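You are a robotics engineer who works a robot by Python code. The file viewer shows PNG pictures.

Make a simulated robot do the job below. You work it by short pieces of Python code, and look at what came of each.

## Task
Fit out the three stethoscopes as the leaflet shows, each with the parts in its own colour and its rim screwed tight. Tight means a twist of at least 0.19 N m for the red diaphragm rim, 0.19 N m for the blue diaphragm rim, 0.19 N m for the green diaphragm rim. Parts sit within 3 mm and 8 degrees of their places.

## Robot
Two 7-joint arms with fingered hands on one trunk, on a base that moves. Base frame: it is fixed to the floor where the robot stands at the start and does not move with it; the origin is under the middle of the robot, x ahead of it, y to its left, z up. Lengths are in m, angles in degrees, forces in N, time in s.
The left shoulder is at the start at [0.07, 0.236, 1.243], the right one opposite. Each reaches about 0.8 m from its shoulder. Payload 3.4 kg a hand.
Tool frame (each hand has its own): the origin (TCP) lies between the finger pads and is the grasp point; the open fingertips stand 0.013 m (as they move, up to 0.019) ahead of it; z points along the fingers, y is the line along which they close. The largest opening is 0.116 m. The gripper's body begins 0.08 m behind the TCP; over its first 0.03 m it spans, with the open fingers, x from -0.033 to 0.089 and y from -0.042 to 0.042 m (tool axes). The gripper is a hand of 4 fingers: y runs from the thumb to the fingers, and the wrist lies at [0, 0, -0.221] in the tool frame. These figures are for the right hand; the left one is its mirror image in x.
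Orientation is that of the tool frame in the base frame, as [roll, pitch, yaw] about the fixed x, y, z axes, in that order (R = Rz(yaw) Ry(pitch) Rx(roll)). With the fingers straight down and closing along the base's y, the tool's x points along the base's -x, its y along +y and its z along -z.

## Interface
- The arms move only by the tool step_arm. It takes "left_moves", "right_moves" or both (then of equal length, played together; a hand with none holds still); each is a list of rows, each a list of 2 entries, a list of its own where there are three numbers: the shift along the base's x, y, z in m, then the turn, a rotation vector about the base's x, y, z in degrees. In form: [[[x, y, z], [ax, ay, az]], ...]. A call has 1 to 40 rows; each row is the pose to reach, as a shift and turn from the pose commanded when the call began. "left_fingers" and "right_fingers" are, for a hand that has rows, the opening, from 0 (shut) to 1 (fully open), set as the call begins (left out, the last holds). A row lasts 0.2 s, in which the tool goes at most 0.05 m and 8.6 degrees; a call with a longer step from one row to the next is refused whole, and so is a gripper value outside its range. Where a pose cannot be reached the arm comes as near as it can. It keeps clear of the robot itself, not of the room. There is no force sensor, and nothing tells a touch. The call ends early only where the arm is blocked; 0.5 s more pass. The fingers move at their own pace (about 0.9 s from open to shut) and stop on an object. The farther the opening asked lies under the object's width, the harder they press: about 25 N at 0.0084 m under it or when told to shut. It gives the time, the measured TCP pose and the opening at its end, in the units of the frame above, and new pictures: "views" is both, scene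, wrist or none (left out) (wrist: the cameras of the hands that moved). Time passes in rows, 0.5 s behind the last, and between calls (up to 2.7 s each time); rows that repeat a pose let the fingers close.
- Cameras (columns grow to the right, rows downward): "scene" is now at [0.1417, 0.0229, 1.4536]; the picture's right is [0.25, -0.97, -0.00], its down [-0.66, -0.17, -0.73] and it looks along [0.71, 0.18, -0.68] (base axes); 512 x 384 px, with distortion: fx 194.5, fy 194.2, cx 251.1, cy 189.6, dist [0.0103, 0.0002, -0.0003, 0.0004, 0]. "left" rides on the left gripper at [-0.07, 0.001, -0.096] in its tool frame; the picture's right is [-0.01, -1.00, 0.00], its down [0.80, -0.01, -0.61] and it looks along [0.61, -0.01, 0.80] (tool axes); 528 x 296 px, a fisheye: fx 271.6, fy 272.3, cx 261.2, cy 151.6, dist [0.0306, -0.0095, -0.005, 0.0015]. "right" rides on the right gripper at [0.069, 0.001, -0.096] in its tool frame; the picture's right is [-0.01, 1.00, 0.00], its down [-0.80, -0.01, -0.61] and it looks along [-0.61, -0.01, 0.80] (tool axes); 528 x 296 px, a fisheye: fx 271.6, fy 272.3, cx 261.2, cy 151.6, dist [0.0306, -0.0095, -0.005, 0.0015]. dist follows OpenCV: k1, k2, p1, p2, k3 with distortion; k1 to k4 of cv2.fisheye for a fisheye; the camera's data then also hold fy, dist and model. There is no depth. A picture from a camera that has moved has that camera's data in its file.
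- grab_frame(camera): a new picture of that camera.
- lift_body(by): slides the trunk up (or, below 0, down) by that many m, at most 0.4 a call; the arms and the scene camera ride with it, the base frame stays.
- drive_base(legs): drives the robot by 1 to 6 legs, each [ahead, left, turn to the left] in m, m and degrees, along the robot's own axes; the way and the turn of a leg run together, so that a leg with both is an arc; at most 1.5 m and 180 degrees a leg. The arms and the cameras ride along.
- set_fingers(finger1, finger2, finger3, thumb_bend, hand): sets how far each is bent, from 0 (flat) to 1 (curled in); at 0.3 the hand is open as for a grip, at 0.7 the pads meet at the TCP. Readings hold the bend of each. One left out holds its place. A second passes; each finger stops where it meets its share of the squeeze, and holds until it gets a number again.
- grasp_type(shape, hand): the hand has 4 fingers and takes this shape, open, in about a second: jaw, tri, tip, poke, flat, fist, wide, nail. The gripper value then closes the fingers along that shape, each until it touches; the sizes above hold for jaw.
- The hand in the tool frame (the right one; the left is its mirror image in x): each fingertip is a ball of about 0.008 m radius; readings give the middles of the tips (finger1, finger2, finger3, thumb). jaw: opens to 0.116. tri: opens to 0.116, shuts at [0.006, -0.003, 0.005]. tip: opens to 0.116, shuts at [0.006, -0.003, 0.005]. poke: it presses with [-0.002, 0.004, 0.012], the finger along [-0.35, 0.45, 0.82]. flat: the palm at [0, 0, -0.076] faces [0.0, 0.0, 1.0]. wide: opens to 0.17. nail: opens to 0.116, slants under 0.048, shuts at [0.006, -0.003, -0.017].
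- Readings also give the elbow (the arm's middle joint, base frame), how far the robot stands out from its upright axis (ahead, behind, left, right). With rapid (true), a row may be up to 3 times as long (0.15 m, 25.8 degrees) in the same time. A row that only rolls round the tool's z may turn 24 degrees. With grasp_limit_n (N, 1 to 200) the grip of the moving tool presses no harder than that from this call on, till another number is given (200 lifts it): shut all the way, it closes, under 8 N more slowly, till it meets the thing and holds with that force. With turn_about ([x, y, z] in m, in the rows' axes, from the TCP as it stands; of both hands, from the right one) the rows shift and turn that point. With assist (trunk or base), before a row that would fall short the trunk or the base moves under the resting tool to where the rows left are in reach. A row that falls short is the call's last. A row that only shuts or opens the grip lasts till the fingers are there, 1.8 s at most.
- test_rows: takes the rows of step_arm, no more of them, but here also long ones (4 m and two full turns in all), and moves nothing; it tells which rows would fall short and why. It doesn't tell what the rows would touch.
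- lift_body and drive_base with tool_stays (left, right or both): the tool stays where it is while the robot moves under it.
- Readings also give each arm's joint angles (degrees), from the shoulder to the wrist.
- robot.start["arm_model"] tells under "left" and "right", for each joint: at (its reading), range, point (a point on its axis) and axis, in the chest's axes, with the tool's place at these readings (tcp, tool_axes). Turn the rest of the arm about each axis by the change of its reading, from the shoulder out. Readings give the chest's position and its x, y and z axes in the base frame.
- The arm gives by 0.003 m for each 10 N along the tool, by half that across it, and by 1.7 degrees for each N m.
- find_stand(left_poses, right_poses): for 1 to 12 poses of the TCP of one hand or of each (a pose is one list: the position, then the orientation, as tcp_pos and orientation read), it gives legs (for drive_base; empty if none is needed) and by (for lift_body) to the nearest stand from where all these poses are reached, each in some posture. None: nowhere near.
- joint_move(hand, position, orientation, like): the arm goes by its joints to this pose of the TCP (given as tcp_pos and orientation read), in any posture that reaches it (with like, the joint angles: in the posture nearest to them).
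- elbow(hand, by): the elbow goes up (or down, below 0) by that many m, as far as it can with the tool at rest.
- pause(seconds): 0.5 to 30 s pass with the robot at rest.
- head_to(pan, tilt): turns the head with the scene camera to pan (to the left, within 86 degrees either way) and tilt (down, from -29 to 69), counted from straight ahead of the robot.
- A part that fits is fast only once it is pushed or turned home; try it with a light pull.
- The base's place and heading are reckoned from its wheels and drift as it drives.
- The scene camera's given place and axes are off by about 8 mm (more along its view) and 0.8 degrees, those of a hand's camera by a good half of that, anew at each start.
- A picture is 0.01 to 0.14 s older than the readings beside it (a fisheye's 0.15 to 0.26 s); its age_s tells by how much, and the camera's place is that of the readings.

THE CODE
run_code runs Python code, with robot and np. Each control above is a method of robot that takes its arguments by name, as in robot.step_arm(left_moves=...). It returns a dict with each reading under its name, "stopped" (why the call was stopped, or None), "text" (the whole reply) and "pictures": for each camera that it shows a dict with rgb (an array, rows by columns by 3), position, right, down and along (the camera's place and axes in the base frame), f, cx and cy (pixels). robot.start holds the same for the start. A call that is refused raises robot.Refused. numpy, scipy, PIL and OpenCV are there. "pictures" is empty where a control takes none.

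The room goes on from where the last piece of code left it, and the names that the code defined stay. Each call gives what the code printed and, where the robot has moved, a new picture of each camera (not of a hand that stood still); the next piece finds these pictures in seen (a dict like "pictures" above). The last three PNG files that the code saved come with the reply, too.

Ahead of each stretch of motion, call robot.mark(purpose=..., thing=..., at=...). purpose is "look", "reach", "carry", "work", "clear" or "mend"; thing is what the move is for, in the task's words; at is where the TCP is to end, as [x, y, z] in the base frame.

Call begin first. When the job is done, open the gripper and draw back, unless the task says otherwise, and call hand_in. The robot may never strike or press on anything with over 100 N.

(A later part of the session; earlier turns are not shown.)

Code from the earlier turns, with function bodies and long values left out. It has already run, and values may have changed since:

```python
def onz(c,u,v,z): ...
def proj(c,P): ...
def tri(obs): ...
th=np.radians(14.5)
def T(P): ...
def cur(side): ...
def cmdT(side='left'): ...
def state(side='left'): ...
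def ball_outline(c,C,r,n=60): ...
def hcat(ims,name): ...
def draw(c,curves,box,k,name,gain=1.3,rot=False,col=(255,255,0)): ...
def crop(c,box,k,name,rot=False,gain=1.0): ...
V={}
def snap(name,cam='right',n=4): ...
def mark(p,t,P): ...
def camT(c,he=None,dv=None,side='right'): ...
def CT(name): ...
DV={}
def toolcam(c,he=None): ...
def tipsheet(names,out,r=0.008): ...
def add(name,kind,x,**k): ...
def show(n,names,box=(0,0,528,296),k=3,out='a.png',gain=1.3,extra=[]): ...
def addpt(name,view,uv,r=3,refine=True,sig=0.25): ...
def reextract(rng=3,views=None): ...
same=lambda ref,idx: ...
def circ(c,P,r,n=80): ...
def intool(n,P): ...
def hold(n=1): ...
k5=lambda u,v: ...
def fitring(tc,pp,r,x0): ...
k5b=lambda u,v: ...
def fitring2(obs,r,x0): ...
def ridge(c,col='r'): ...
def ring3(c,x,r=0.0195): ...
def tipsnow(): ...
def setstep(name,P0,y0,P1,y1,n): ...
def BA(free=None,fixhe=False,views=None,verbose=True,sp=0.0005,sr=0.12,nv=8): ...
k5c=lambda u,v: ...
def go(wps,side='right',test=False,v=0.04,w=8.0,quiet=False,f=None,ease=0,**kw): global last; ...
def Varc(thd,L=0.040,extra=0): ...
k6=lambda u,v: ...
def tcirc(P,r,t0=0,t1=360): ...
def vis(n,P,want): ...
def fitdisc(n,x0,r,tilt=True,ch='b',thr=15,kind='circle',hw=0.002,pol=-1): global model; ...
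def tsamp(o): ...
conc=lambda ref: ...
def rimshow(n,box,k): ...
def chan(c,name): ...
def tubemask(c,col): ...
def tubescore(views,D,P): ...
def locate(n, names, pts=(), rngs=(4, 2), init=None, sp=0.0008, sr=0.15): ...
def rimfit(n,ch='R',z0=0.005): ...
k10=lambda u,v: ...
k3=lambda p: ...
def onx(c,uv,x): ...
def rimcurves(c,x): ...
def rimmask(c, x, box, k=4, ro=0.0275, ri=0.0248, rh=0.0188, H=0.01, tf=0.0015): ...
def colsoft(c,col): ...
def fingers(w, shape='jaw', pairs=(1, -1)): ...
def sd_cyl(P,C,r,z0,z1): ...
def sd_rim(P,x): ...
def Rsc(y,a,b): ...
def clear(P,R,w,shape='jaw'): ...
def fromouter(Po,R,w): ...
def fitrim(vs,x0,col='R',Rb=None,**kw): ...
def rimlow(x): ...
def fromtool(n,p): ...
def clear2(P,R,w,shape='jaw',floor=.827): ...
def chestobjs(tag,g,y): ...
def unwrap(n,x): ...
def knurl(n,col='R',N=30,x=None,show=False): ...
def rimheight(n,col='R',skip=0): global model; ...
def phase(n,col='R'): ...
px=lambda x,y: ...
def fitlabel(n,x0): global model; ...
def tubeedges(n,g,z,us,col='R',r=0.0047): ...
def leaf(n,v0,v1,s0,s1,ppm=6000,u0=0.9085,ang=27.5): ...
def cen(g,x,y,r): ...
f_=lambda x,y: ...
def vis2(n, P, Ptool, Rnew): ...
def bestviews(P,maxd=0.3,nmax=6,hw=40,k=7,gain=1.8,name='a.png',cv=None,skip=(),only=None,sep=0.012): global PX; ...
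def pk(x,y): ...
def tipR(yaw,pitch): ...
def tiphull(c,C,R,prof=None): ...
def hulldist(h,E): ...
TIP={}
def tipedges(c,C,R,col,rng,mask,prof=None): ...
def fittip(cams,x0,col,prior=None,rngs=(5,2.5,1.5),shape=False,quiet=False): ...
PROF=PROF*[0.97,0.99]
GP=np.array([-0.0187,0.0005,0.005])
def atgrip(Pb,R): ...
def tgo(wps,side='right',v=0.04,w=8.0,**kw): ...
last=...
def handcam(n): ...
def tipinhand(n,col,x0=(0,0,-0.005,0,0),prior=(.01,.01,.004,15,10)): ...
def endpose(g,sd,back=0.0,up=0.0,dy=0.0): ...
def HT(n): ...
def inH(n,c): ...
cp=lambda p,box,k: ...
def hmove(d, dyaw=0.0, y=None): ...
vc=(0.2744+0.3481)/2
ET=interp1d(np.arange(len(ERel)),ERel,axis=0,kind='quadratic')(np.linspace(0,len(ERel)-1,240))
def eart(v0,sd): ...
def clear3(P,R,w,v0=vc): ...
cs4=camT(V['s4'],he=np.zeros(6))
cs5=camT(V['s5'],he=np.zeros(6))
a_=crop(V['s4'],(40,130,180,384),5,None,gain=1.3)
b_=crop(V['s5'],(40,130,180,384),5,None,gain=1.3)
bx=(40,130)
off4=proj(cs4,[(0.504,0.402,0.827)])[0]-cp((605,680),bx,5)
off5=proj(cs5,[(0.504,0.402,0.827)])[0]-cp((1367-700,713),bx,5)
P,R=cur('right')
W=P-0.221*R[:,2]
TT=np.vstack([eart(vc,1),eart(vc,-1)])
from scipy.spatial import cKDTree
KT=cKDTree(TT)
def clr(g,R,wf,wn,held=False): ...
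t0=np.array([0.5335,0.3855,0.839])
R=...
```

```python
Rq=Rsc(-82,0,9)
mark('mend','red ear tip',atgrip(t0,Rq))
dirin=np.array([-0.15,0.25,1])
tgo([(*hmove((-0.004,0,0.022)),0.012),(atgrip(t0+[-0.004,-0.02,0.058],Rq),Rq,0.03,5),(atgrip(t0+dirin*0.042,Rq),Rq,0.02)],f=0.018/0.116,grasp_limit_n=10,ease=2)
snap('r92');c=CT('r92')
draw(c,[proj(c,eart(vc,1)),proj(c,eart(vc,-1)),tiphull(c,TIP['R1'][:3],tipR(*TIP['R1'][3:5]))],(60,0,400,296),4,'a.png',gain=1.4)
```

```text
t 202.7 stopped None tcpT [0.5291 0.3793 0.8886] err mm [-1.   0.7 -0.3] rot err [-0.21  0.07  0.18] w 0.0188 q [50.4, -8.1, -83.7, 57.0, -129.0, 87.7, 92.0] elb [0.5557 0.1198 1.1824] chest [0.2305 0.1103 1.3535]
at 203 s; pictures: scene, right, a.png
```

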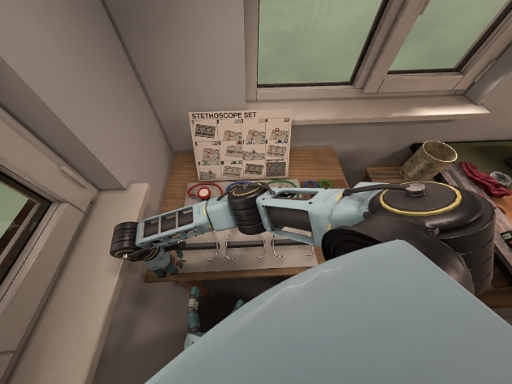

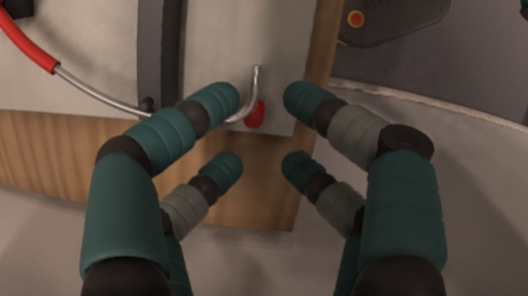

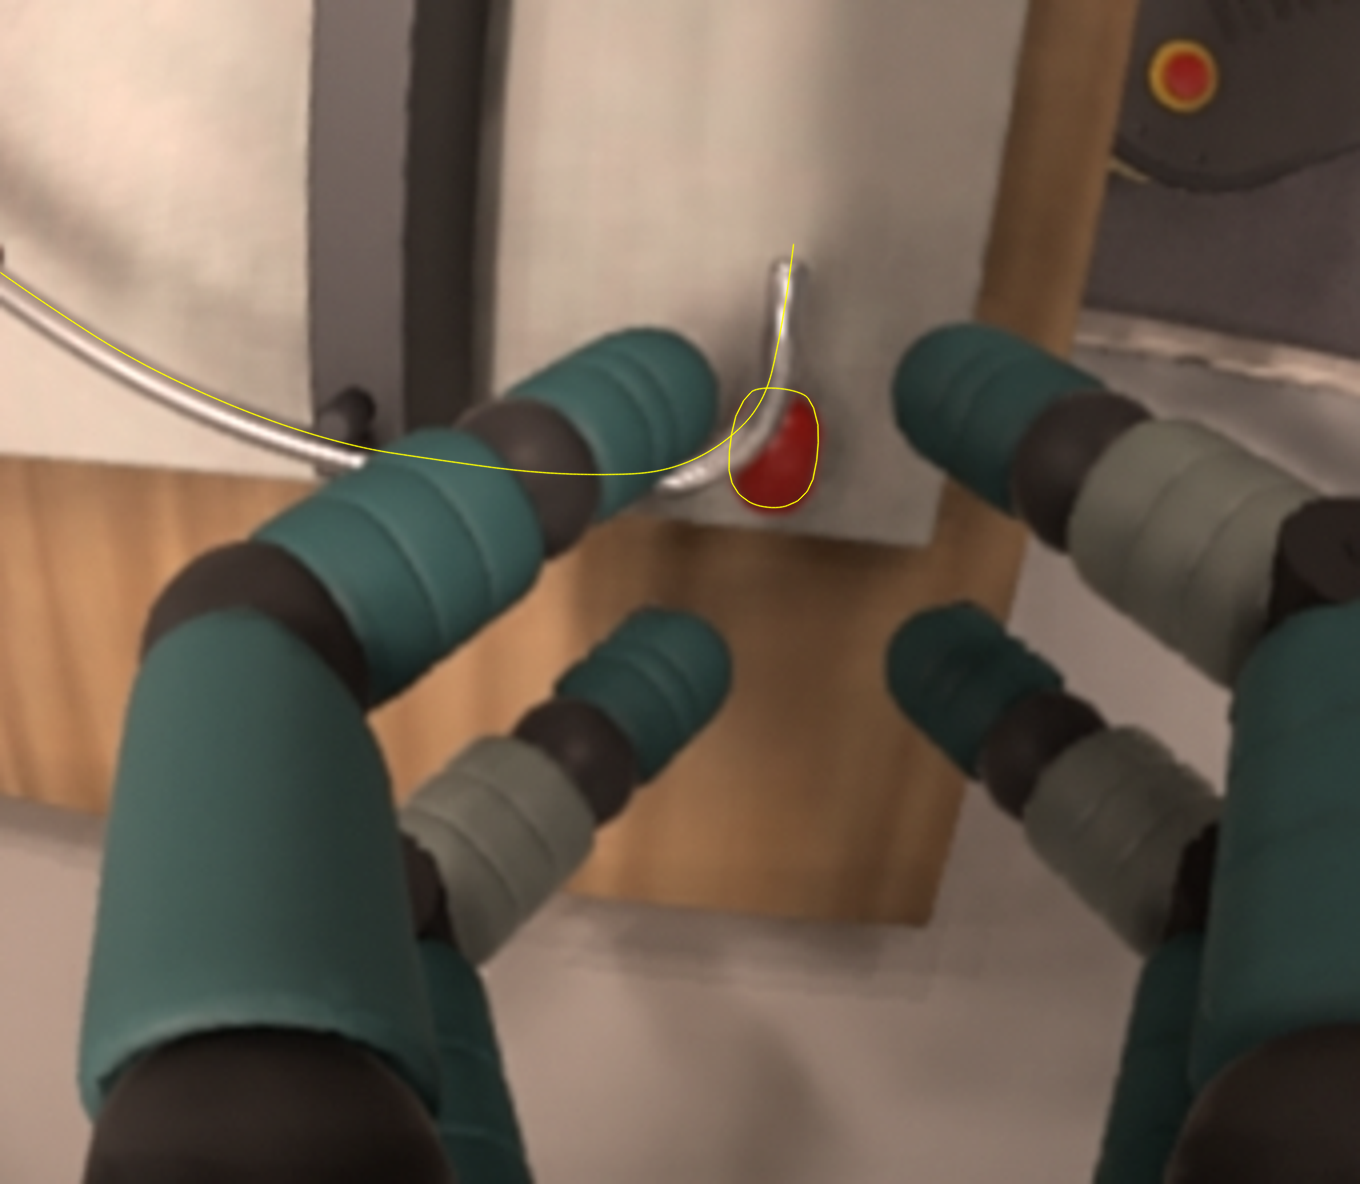

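```python
c=CT('r92')
for p in ((790,262),(775,400),(735,452),(680,480),(350,460),(180,392)): print(np.round(onz(c,*cp(p,(60,0),4),0.8672),4))
x=fittip([c],TIP['R1'][:5],'R',prior=[.01,.01,.0002,5,1],rngs=(3,1.5));TIP['R1']=x
vc=0.3131;TT=np.vstack([eart(vc,1),eart(vc,-1)]);KT=cKDTree(TT)
t0=np.array([x[0],x[1]+0.0007,0.839])
for psi,t in ((8,9),(10,9),(10,10),(12,9)):
    R=Rsc(-90+psi,0,t)
    sc_in=max((min(min(clr(t0+[du*h,dv*h,h],R,0.018,0.018)[:2]) for h in np.arange(0,0.05,0.005)),du,dv) for du in (-.3,-.22,-.15,0) for dv in (0,.08,.15,.3))
    sc_out=max((min(min(np.array(clr(t0+[du*h,dv*h,h],R,0.011,0.009,True))[[0,1,3]]) for h in np.arange(0,0.05,0.005)),du,dv) for du in (-.3,-.22,-.15,0) for dv in (0,.08,.15,.3))
    print(psi,t,'at grasp',np.round(np.array(clr(t0,R,0.018,0.018)[:3])*1e3,1),'in',np.round(np.array(sc_in)*[1e3,1,1],2),'out',np.round(np.array(sc_out)*[1e3,1,1],2))
draw(c,[proj(c,eart(vc,1)),tiphull(c,x[:3],tipR(*x[3:5]))],(200,50,320,150),8,'a.png',gain=1.6)
```

```text
[0.535  0.3503 0.8672]
[0.5347 0.3675 0.8672]
[0.5389 0.3749 0.8672]
[0.5455 0.3795 0.8672]
[0.5898 0.3813 0.8672]
[0.6152 0.3736 0.8672]
tip [533.2 386.9 834. ] [-90.2    0.14   1.     1.  ] [33] med 0.19
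8 9 at grasp [ 3.   5.6 16.3] in [ 2.96 -0.15  0.3 ] out [ 1.49 -0.15  0.3 ]
10 9 at grasp [ 4.1  4.3 16.4] in [ 4.06 -0.15  0.3 ] out [ 1.55 -0.22  0.  ]
10 10 at grasp [ 4.5  4.4 12.9] in [ 4.4  -0.15  0.3 ] out [ 1.45 -0.22  0.  ]
12 9 at grasp [ 5.1  3.1 16.5] in [ 3.12 -0.15  0.3 ] out [ 1.34 -0.3   0.  ]
at 203 s; pictures: a.png
```

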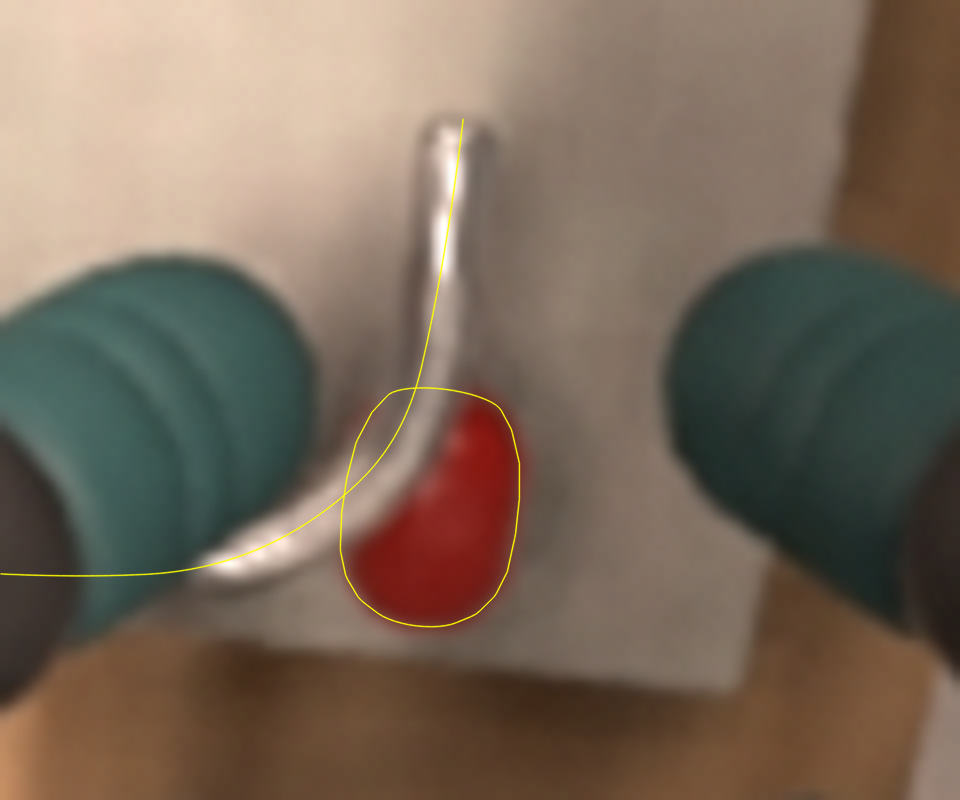

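```python
t0=np.array([x[0],x[1]+0.0003,0.8388])
P=vis('r92',t0,GP)
go([(P+dirin*0.015,Rq,0.01),(P,Rq,0.006)],ease=2)
snap('r93');c=CT('r93');x=fittip([c],TIP['R1'][:5],'R',prior=[.01,.01,.0002,10,1],rngs=(5,3,1.5))
print('tip rel. to pads',np.round(Rq@(intool('r93',x[:3])-GP)*1e3,1),last['right_fingertips'])
draw(c,[proj(c,eart(vc,1)),tiphull(c,x[:3],tipR(*x[3:5]))],(170,60,350,230),6,'a.png',gain=1.8)
```

```text
t 204.6 stopped None tcpT [0.5361 0.3691 0.8481] err mm [-0.4  0.4  2.4] rot err [0.17 0.22 0.07] w 0.0189 q [47.7, -9.0, -85.5, 50.1, -130.1, 81.2, 88.9] elb [0.5434 0.117  1.1757] chest [0.231  0.1096 1.3548]
tip [534.1 386.8 834. ] [-90.26   0.3    1.     1.  ] [33] med 0.41
tip rel. to pads [ 0.8 -0.3 -7.3] [[0.0194, 0.0173, 0.005], [-0.0189, 0.0163, 0.0041], [-0.0186, -0.0177, 0.0044], [0.0186, -0.0168, 0.0045]]
at 205 s; pictures: scene, right, a.png
```

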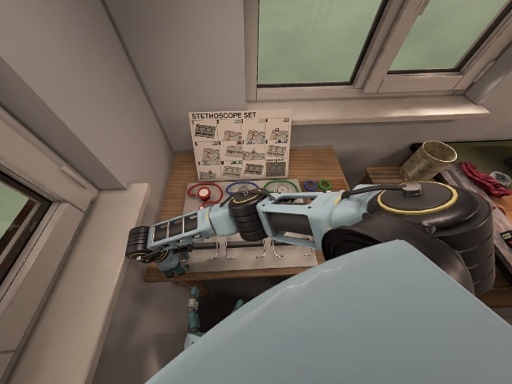

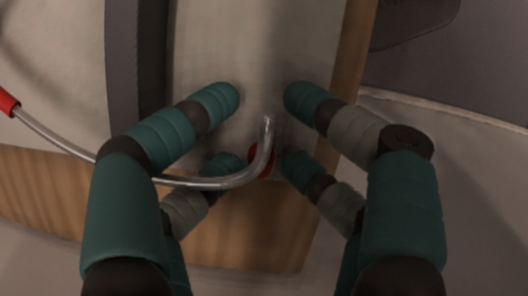

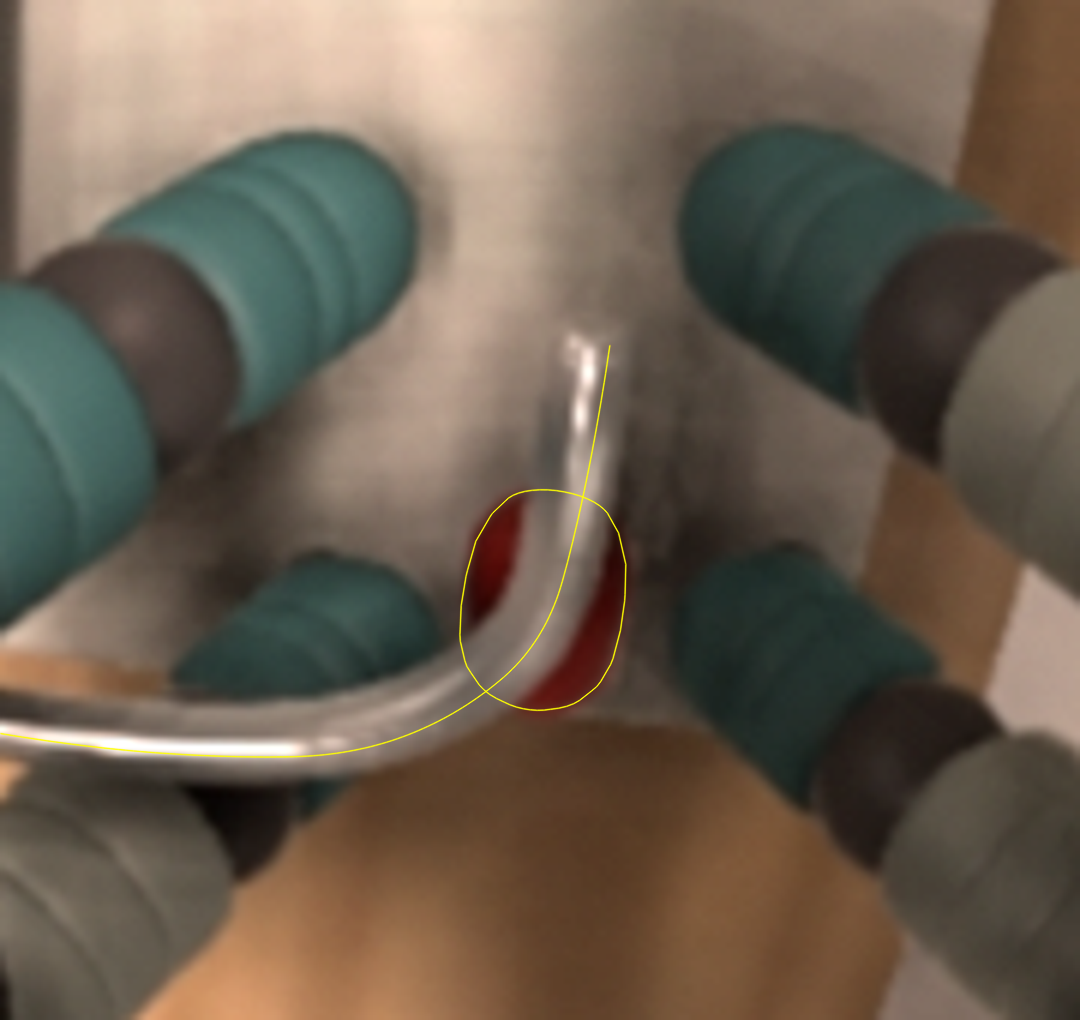

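```python
import inspect
print(PROF, ET[::8] if len(ET)>30 else ET, th, vc)
c=CT('r93');crop(c,(0,0,528,296),3,'a.png');c=CT('l31');crop(c,(0,0,528,296),3,'b.png')
```

```text
[[-0.0087  0.0025]
 [-0.0082  0.0039]
 [-0.0073  0.0051]
 [-0.0058  0.0061]
 [-0.0039  0.0067]
 [-0.001   0.0069]
 [ 0.0019  0.0068]
 [ 0.0049  0.0064]
 [ 0.0073  0.0055]
 [ 0.0087  0.0046]] [[0.5349 0.0368 0.8672]
 [0.5349 0.0414 0.8672]
 [0.5351 0.0457 0.8672]
 [0.5353 0.0497 0.8672]
 [0.5357 0.0534 0.8672]
 [0.5366 0.0567 0.8672]
 [0.5381 0.0596 0.8672]
 [0.5402 0.062  0.8672]
 [0.5425 0.0641 0.8672]
 [0.545  0.0658 0.8672]
 [0.5479 0.0671 0.8672]
 [0.5509 0.0679 0.8672]
 [0.5543 0.0684 0.8672]
 [0.5579 0.0688 0.8672]
 [0.5618 0.0691 0.8672]
 [0.566  0.0692 0.8672]
 [0.5707 0.0691 0.8672]
 [0.5755 0.0689 0.8672]
 [0.5804 0.0687 0.8672]
 [0.5852 0.0684 0.8672]
 [0.5905 0.0677 0.8672]
 [0.5963 0.0666 0.8672]
 [0.6026 0.065  0.8672]
 [0.6093 0.063  0.8672]
 [0.6163 0.0605 0.8672]
 [0.6229 0.0577 0.8672]
 [0.629  0.0548 0.8672]
 [0.6347 0.0518 0.8672]
 [0.6398 0.0491 0.8672]
 [0.6444 0.0465 0.8672]] 0.2530727415391778 0.3131
at 205 s; pictures: a.png, b.png
```

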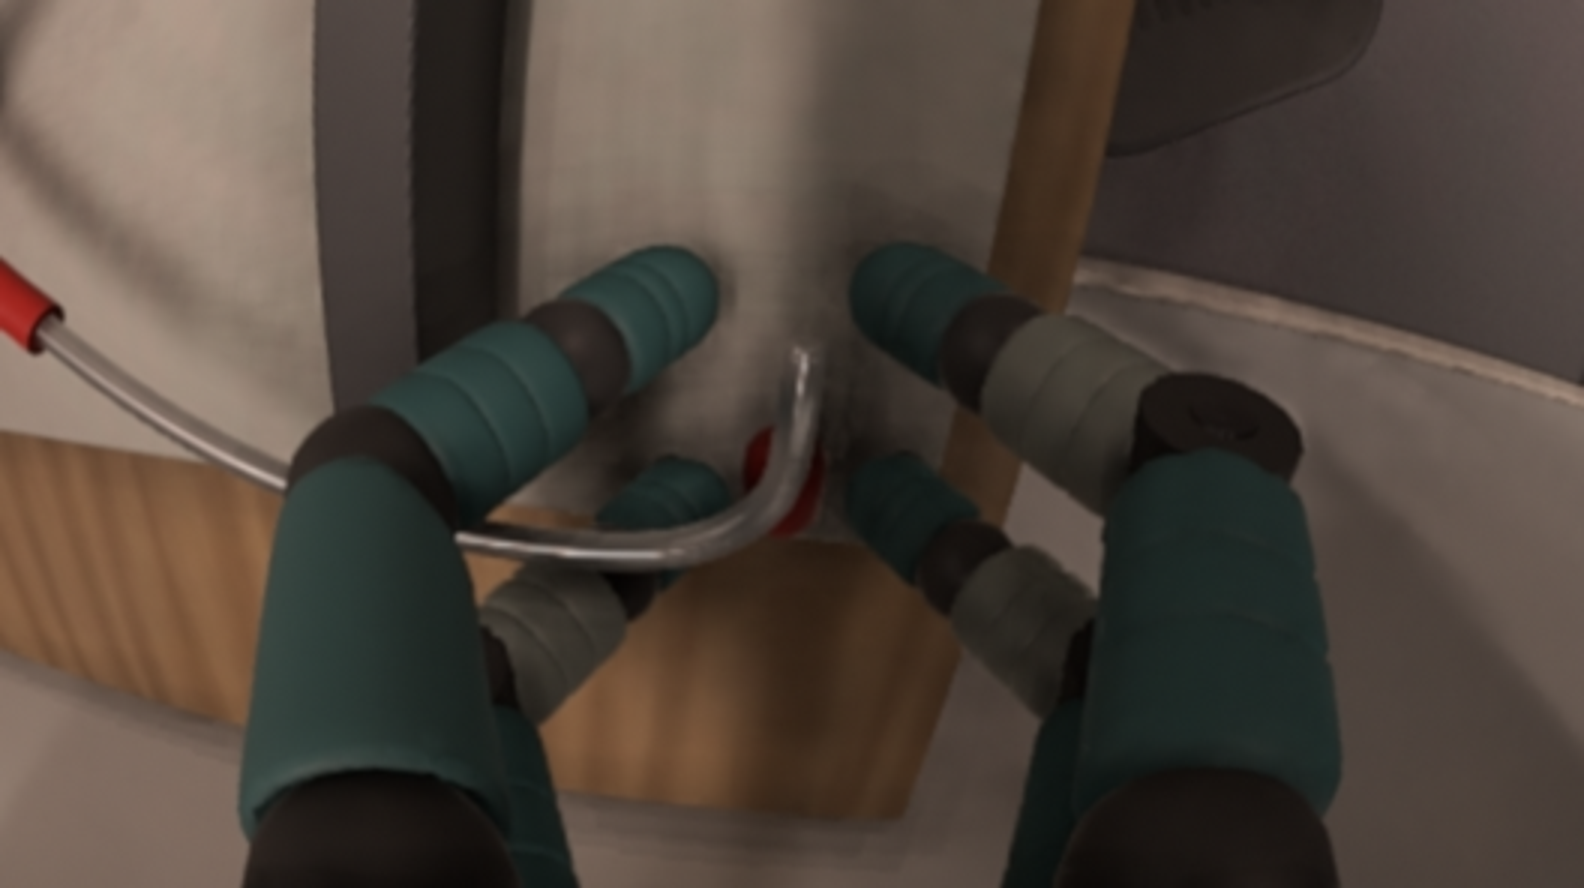

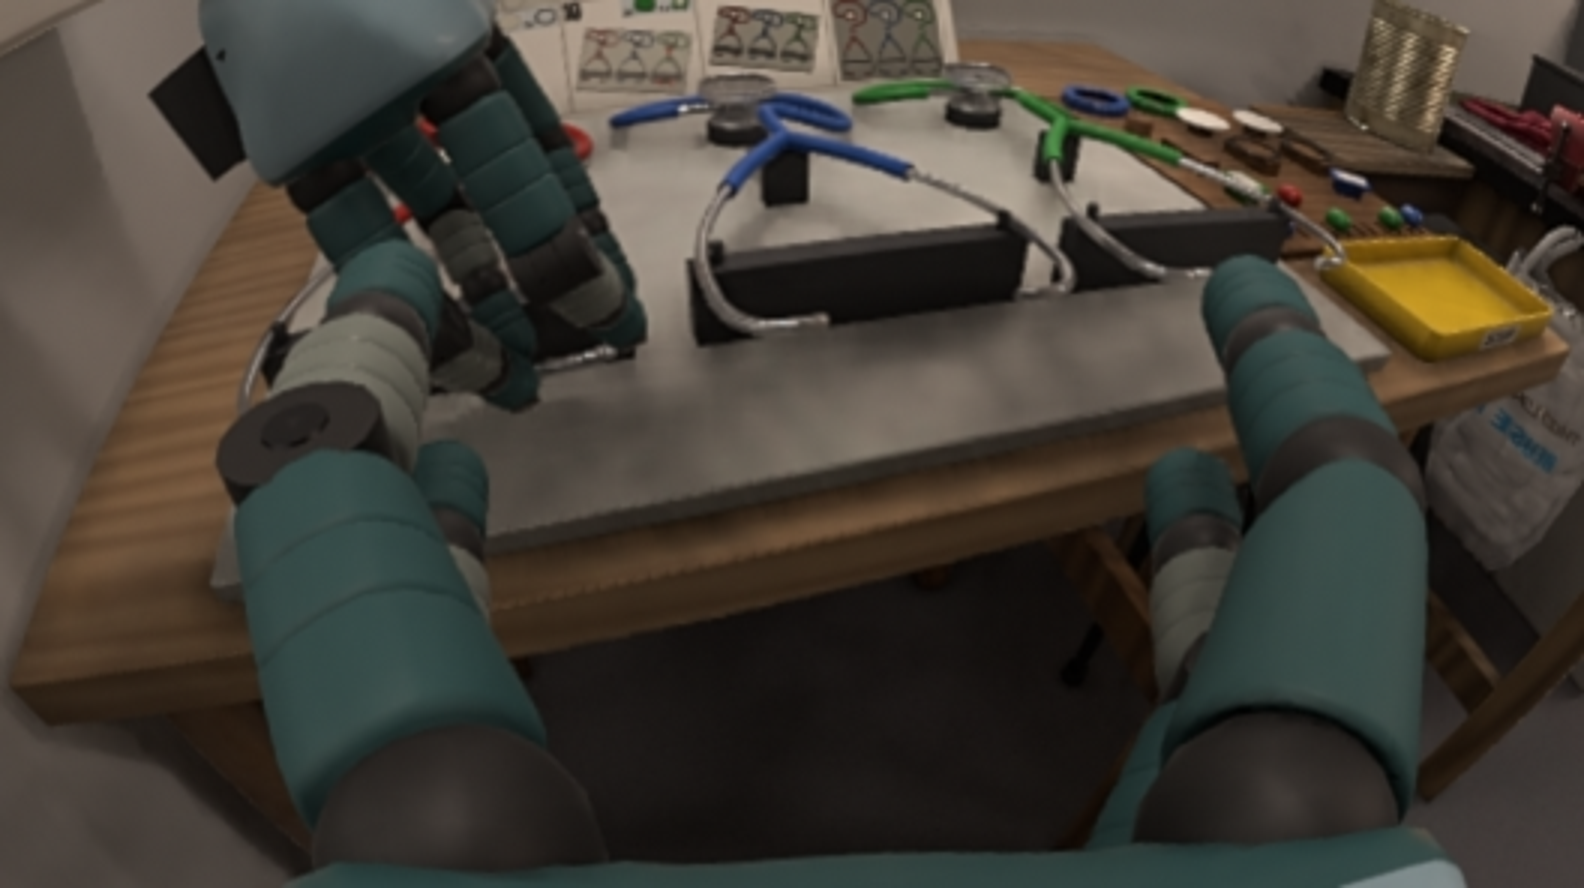

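```python
P,R=cmdT('right');print(P);state('right')
P1=P+np.array([0.0007,0,0.0015])
mark('mend','red ear tip',P1)
go([(P1,R)],ease=1)
go(hold(1),f=0.008/0.116,grasp_limit_n=1)
snap('r94');crop(CT('r94'),(180,70,350,210),6,'a.png',gain=1.6)
print(last['right_fingertips'])
```

```text
[0.5365 0.3688 0.8457]
t 204.6 stopped None tcpT [0.5361 0.3691 0.8481] err mm [-0.4  0.4  2.4] rot err [0.17 0.22 0.07] w 0.0189 q [47.7, -9.0, -85.5, 50.1, -130.1, 81.2, 88.9] elb [0.5434 0.117  1.1757] chest [0.231  0.1096 1.3548]
t 205.2 stopped None tcpT [0.5358 0.3698 0.8494] err mm [-1.4  1.1  2.2] rot err [0.16 0.32 0.05] w 0.0176 q [47.8, -9.0, -85.3, 50.0, -130.0, 81.3, 88.8] elb [0.5434 0.117  1.1757] chest [0.2308 0.1093 1.3547]
t 210.4 stopped None tcpT [0.536  0.3708 0.8482] err mm [-1.2  2.   1. ] rot err [0.18 0.13 0.08] w 0.0122 q [47.8, -9.1, -85.5, 49.9, -130.1, 81.3, 88.9] elb [0.5434 0.117  1.1757] chest [0.2314 0.1096 1.3547]
[[0.0185, 0.0123, 0.0045], [-0.019, 0.0134, 0.0044], [-0.0186, -0.014, 0.004], [0.0192, -0.0125, 0.004]]
at 210 s; pictures: scene, right, a.png
```

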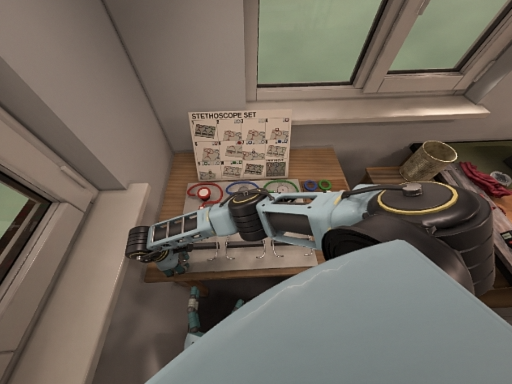

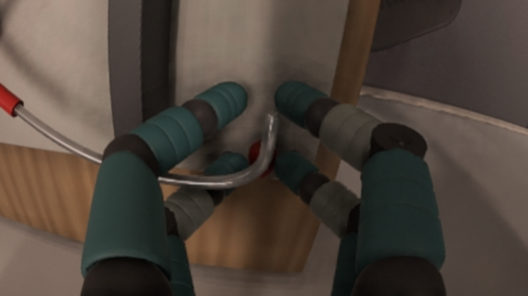

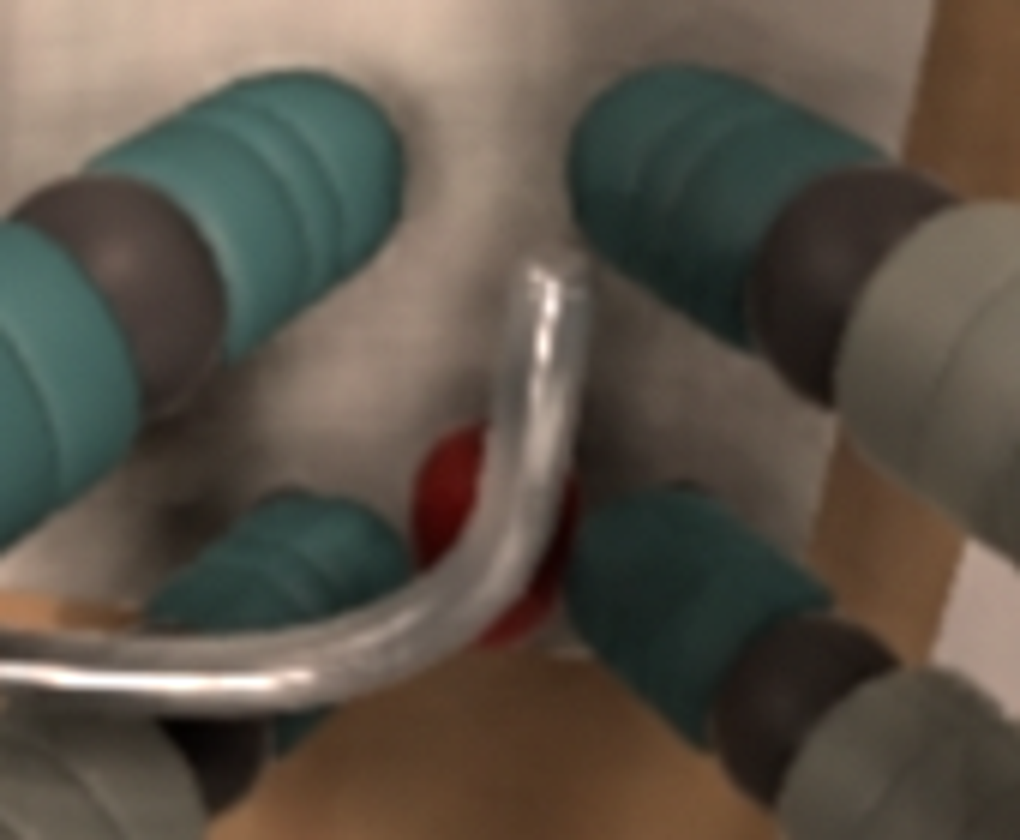

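```python
P,R=cmdT('right');Pm,Rm=cur('right')
g0=fromtool('r94',GP);print('pads by camera',g0,'read',Pm+Rm@GP,'cmd',P+R@GP)
print(DV.get('r93'),DV.get('r94'))
g0=np.array([0.5335,0.3873,0.8395])
for d in [(-0.15,0.25),(-0.15,0.3),(-0.1,0.2),(-0.2,0.2),(0,0.25)]:
    print(d,[tuple(np.round(np.array(clr(g0+h*np.array([d[0],d[1],1]),R,0.0114,0.0088,True))*1e3,1)) for h in (0,0.008,0.016,0.024,0.032,0.04,0.048)])
```

```text
pads by camera [0.5341 0.3877 0.8423] read [0.533  0.3883 0.8404] cmd [0.5342 0.3862 0.8393]
None None
(-0.15, 0.25) [(np.float64(2.2), np.float64(9.2), np.float64(16.7), np.float64(25.4)), (np.float64(3.2), np.float64(14.0), np.float64(16.0), np.float64(18.9)), (np.float64(1.7), np.float64(19.1), np.float64(15.4), np.float64(13.8)), (np.float64(1.6), np.float64(24.4), np.float64(14.7), np.float64(10.9)), (np.float64(5.2), np.float64(29.8), np.float64(13.8), np.float64(11.2)), (np.float64(10.1), np.float64(35.3), np.float64(13.1), np.float64(14.6)), (np.float64(15.3), np.float64(40.3), np.float64(12.3), np.float64(20.1))]
(-0.15, 0.3) [(np.float64(2.2), np.float64(9.2), np.float64(16.7), np.float64(25.4)), (np.float64(3.6), np.float64(13.8), np.float64(15.7), np.float64(19.1)), (np.float64(1.7), np.float64(18.9), np.float64(14.6), np.float64(14.2)), (np.float64(1.7), np.float64(24.2), np.float64(13.5), np.float64(11.7)), (np.float64(5.1), np.float64(29.5), np.float64(12.3), np.float64(12.4)), (np.float64(9.7), np.float64(35.0), np.float64(11.1), np.float64(16.1)), (np.float64(14.7), np.float64(40.0), np.float64(10.0), np.float64(21.7))]
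(-0.1, 0.2) [(np.float64(2.2), np.float64(9.2), np.float64(16.7), np.float64(25.4)), (np.float64(2.7), np.float64(13.8), np.float64(16.4), np.float64(18.7)), (np.float64(1.0), np.float64(18.8), np.float64(16.2), np.float64(13.0)), (np.float64(0.4), np.float64(23.8), np.float64(15.8), np.float64(9.4)), (np.float64(5.0), np.float64(28.9), np.float64(15.4), np.float64(9.0)), (np.float64(9.1), np.float64(34.0), np.float64(15.0), np.float64(12.0)), (np.float64(14.7), np.float64(38.7), np.float64(14.7), np.float64(17.3))]
(-0.2, 0.2) [(np.float64(2.2), np.float64(9.2), np.float64(16.7), np.float64(25.4)), (np.float64(2.8), np.float64(14.4), np.float64(16.4), np.float64(18.9)), (np.float64(2.4), np.float64(19.9), np.float64(16.2), np.float64(13.7)), (np.float64(1.7), np.float64(25.6), np.float64(15.8), np.float64(10.8)), (np.float64(4.1), np.float64(31.3), np.float64(15.4), np.float64(11.1)), (np.float64(8.8), np.float64(37.1), np.float64(15.0), np.float64(14.5)), (np.float64(14.4), np.float64(42.7), np.float64(14.7), np.float64(19.9))]
(0, 0.25) [(np.float64(2.2), np.float64(9.2), np.float64(16.7), np.float64(25.4)), (np.float64(3.1), np.float64(13.1), np.float64(16.0), np.float64(18.6)), (np.float64(-0.3), np.float64(17.4), np.float64(15.4), np.float64(12.8)), (np.float64(-1.9), np.float64(21.7), np.float64(14.7), np.float64(8.9)), (np.float64(2.8), np.float64(26.1), np.float64(13.8), np.float64(8.3)), (np.float64(9.1), np.float64(30.4), np.float64(13.1), np.float64(11.3)), (np.float64(15.5), np.float64(34.3), np.float64(12.3), np.float64(16.7))]
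at 210 s; pictures: none, as the robot has not moved
```

```python
P,R=cmdT('right');d=np.array([-0.16,0.27,1.0])
mark('mend','red ear tip',P+0.05*d)
tgo([(P+h*d,R) for h in (0.005,0.012,0.02,0.028,0.038,0.05)])
snap('r95',n=2);crop(CT('r95'),(180,70,350,210),6,'a.png',gain=1.6)
print(last['right_fingertips'])
```

```text
t 212.1 stopped None tcpT [0.5281 0.3824 0.8963] err mm [-1.1  0.1 -0.9] rot err [-0.32  0.15  0.07] w 0.0113 q [51.3, -8.3, -83.7, 57.5, -128.3, 88.5, 92.5] elb [0.5575 0.1263 1.1904] chest [0.232  0.1115 1.3529]
[[0.0185, 0.0123, 0.0045], [-0.0188, 0.0143, 0.0049], [-0.0192, -0.0145, 0.0046], [0.0192, -0.0125, 0.004]]
at 212 s; pictures: scene, right, a.png
```

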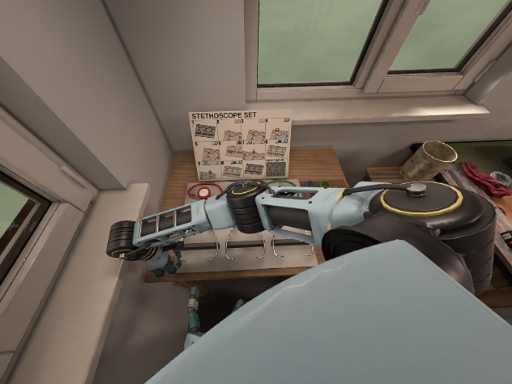

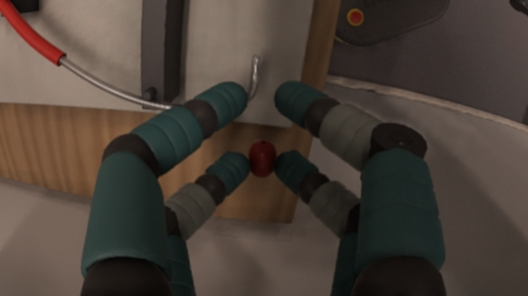

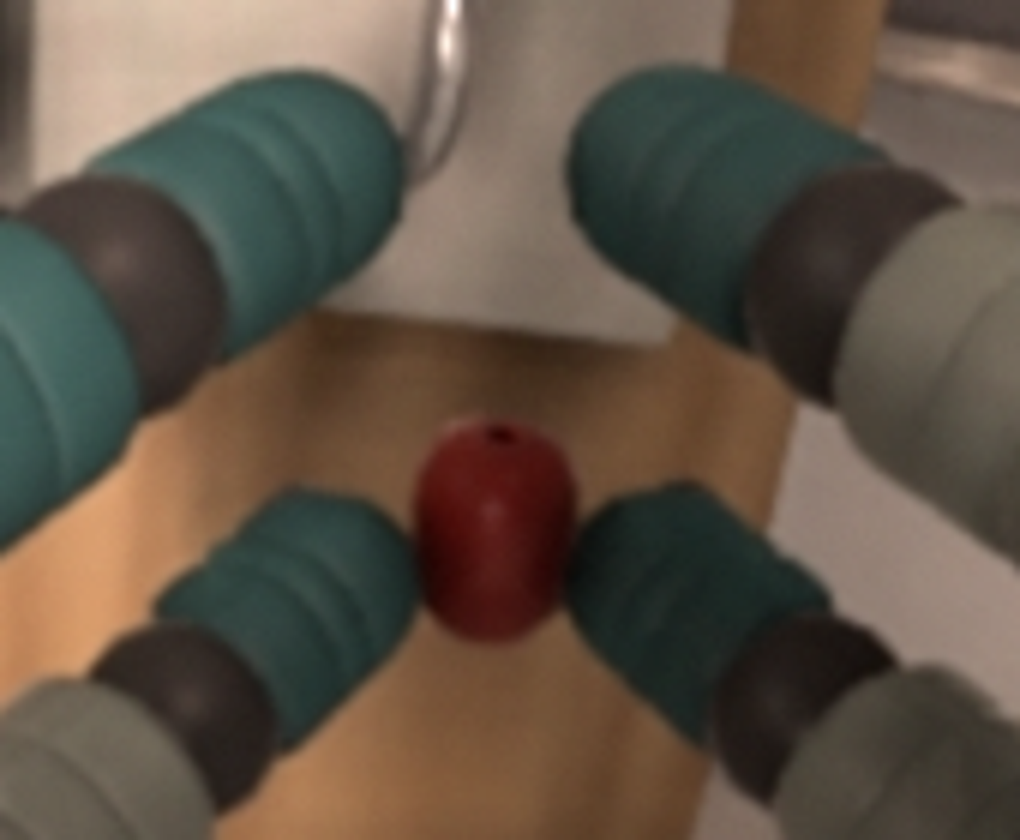

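```python
ims=[crop(CT(n),(235,125,290,190),5,None,gain=1.9) for n in ['r82','r83','r84','r85','r86','r87']]
hcat(ims,'a.png')
ims=[crop(CT(n),(235,125,290,190),5,None,gain=1.9) for n in ['r88','r89','r90','r91','r92','r95']]
hcat(ims,'b.png')
for n in ['r82','r83','r84','r85','r86','r87','r88','r89','r90','r91','r92']:
    print(n,T(V[n]['cmd'][0]))
```

```text
r82 [ 0.6468 -0.2413  0.8721]
r83 [ 0.6781 -0.2457  0.8646]
r84 [ 0.6773 -0.2472  0.8478]
r85 [ 0.6773 -0.2472  0.8458]
r86 [ 0.6778 -0.2467  0.8488]
r87 [ 0.6778 -0.2467  0.8648]
r88 [0.538  0.2773 0.8851]
r89 [0.5341 0.2714 0.8842]
r90 [0.5341 0.2669 0.8846]
r91 [0.5341 0.2669 0.8846]
r92 [0.5302 0.3786 0.8889]
at 212 s; pictures: a.png, b.png
```

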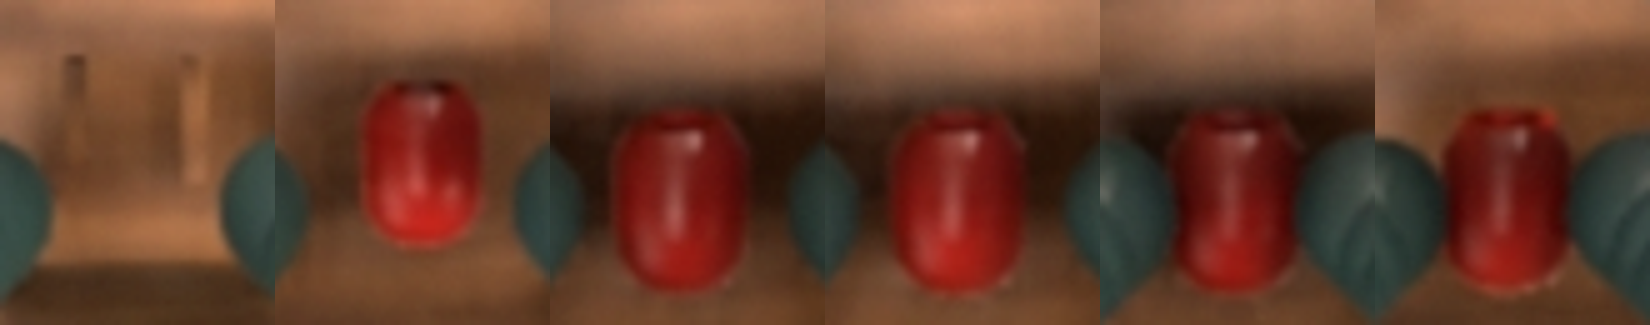

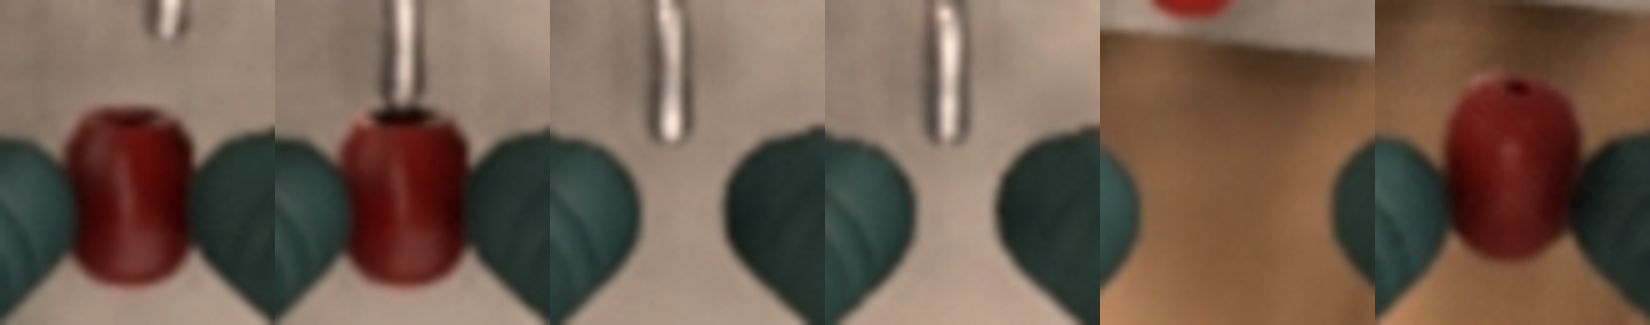

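```python
TL=9
c=handcam('r95')
x=fittip([c],(0,0,-0.004,180,0),'R' if False else 'r',prior=(.01,.01,.003,15,20)) if False else None
```

```text
at 212 s; pictures: none, as the robot has not moved
```

```python
TL=9
c=handcam('r95')
x=fittip([c],(0,0,-0.004,180,0),'R',prior=(.01,.01,.003,15,20))
x2=fittip([c],(0,0,-0.004,0,0),'R',prior=(.01,.01,.003,15,20))
h=tiphull(c,x[:3],tipR(*x[3:5]));ax=proj(c,[x[:3]+tipR(*x[3:5])@[-.0087,0,0]])
i1=draw(c,[h,ax],(235,125,290,190),10,None,gain=1.9)
TL=22;c2=handcam('r88');y=fittip([c2],(0,0,-0.005,0,0),'R',prior=(.01,.01,.003,15,20));TL=9
i2=draw(c2,[tiphull(c2,y[:3],tipR(*y[3:5])),proj(c2,[y[:3]+tipR(*y[3:5])@[.0087,0,0]])],(235,125,290,190),10,None,gain=1.9)
hcat([i1,i2],'a.png')
```

```text
tip [ 2.1 -0.1 -6.8] [175.09   5.62   1.     1.  ] [43] med 0.11
tip [ 2.1  0.  -5.6] [-6.65 -8.81  1.    1.  ] [42] med 0.31
tip [-0.1  0.6 -7.1] [-0.43  4.28  1.    1.  ] [33] med 0.1
at 212 s; pictures: a.png
```

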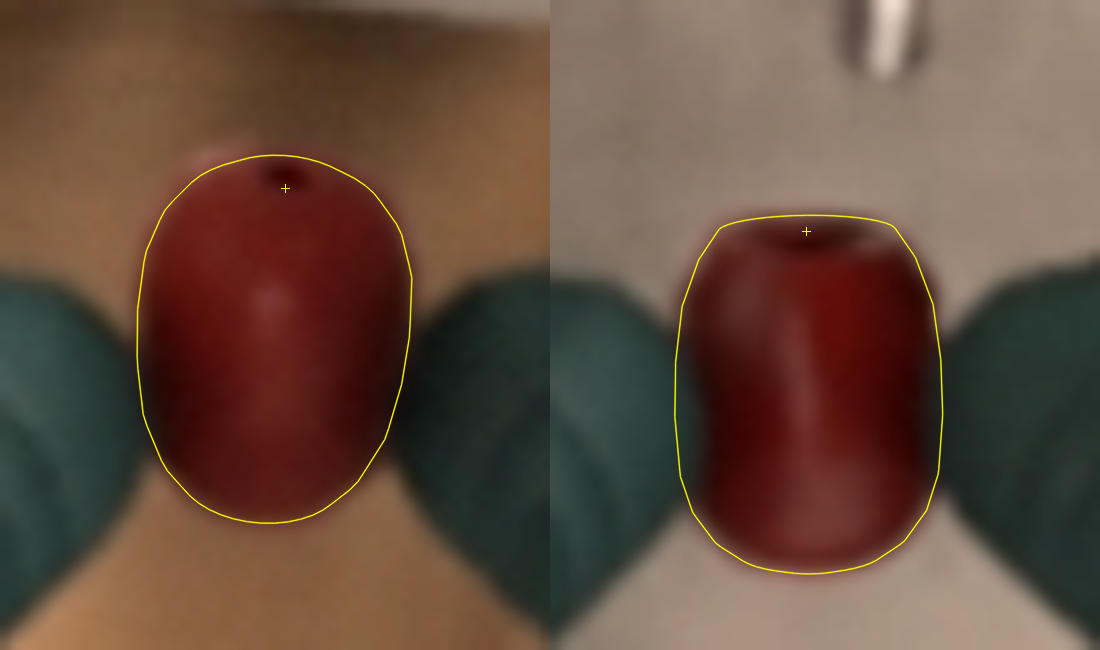

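```python
P,R=cmdT('right');Rn=Rsc(-85,0,9)
g=np.array([0.592,0.332,0.8845]);Pn=atgrip(g,Rn)
mid=(P+Pn)/2+[0,0,0.005]
mark('mend','red ear tip',Pn)
tgo([(mid,Rsc(-83.5,0,9)),(Pn,Rn)],v=0.025,ease=2)
snap('r96',n=3);snap('l32','left',n=3);crop(CT('r96'),(180,30,350,230),5,'a.png',gain=1.8);crop(CT('l32'),(100,40,260,160),6,'b.png',gain=1.6)
print(last['right_fingertips'])
```

```text
t 213.5 stopped None tcpT [0.5955 0.3155 0.8942] err mm [1.4 1.  1.8] rot err [-0.21  0.08  0.28] w 0.0113 q [50.8, 9.6, -82.2, 73.3, -126.9, 88.8, 92.4] elb [0.6077 0.0538 1.1842] chest [0.2311 0.11   1.3544]
[[0.0185, 0.0123, 0.0045], [-0.0188, 0.0143, 0.0049], [-0.0192, -0.0145, 0.0046], [0.0192, -0.0125, 0.004]]
at 214 s; pictures: scene, right, a.png, b.png
```

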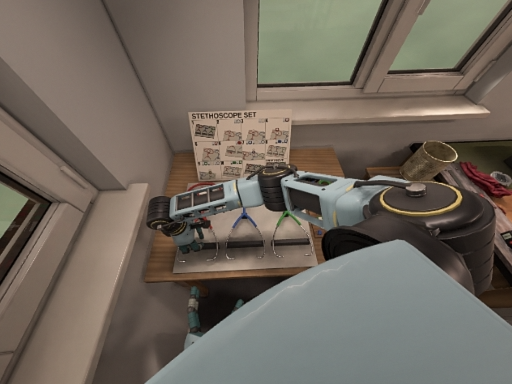

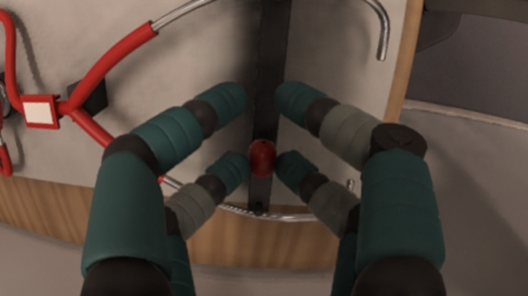

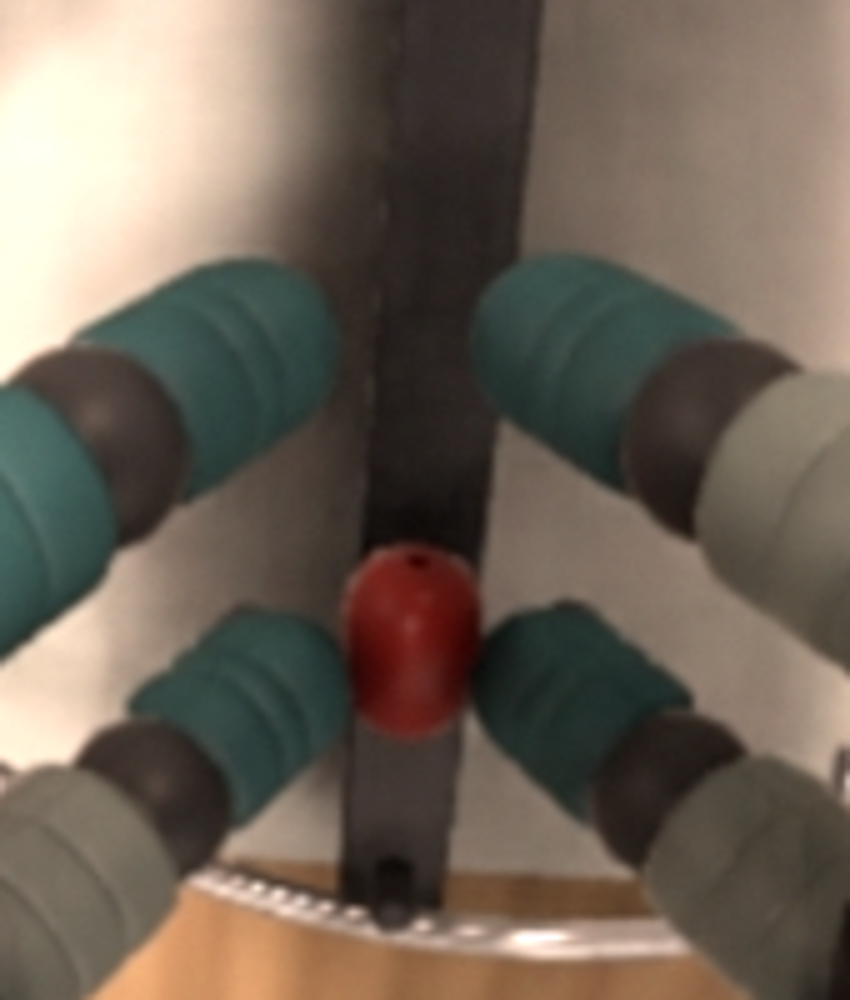

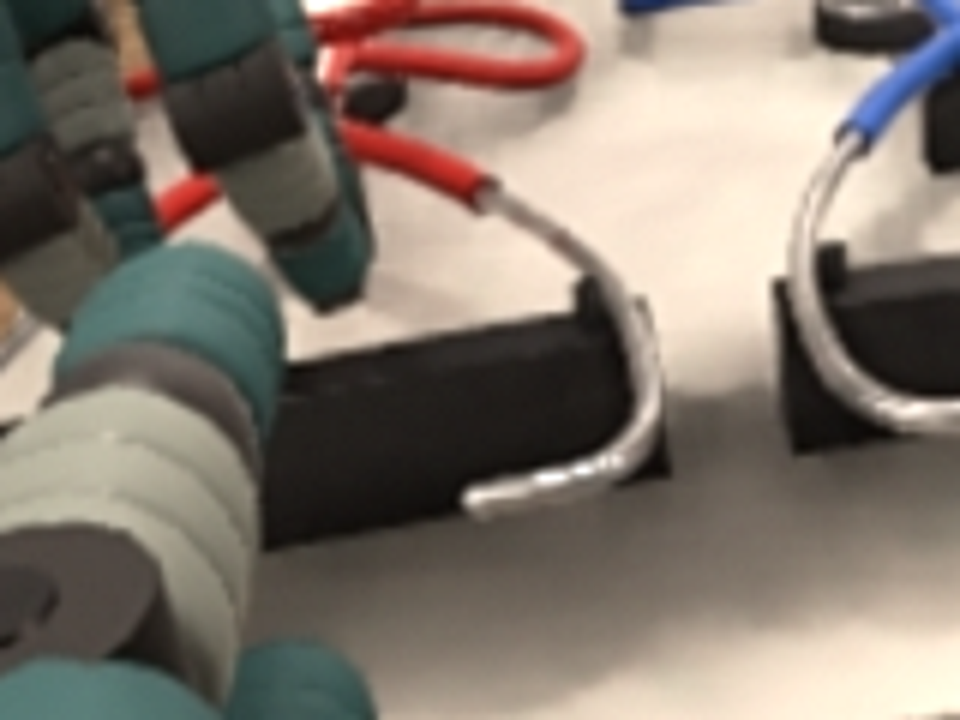

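```python
def barm(c,v0):
    s=np.linspace(-.071,.071,30);o=[proj(c,np.stack([u+0*s,v0+s,0.865+0*s],1)) for u in (0.586,0.598)]
    for sd in (1,-1): o+= [proj(c,eart(v0,sd)),proj(c,[[0.592,v0+sd*.06,0.875]])]
    return o
c=CT('r96');draw(c,barm(c,vc),(150,0,410,240),4,'a.png',gain=1.8)
x=fittip([handcam('r96')],(0.002,0,-0.006,175,0),'R',prior=(.01,.01,.003,15,20))
RH,pH=HT('r96');print(pH,RH@x[:3]+pH,np.degrees(np.arctan2(RH[1,0],RH[0,0])))
```

```text
tip [ 1.3 -0.2 -8.1] [172.91   5.18   1.     1.  ] [41] med 0.12
[0.5935 0.3324 0.8858] [0.5934 0.331  0.8777] -84.68396459353886
at 214 s; pictures: a.png
```

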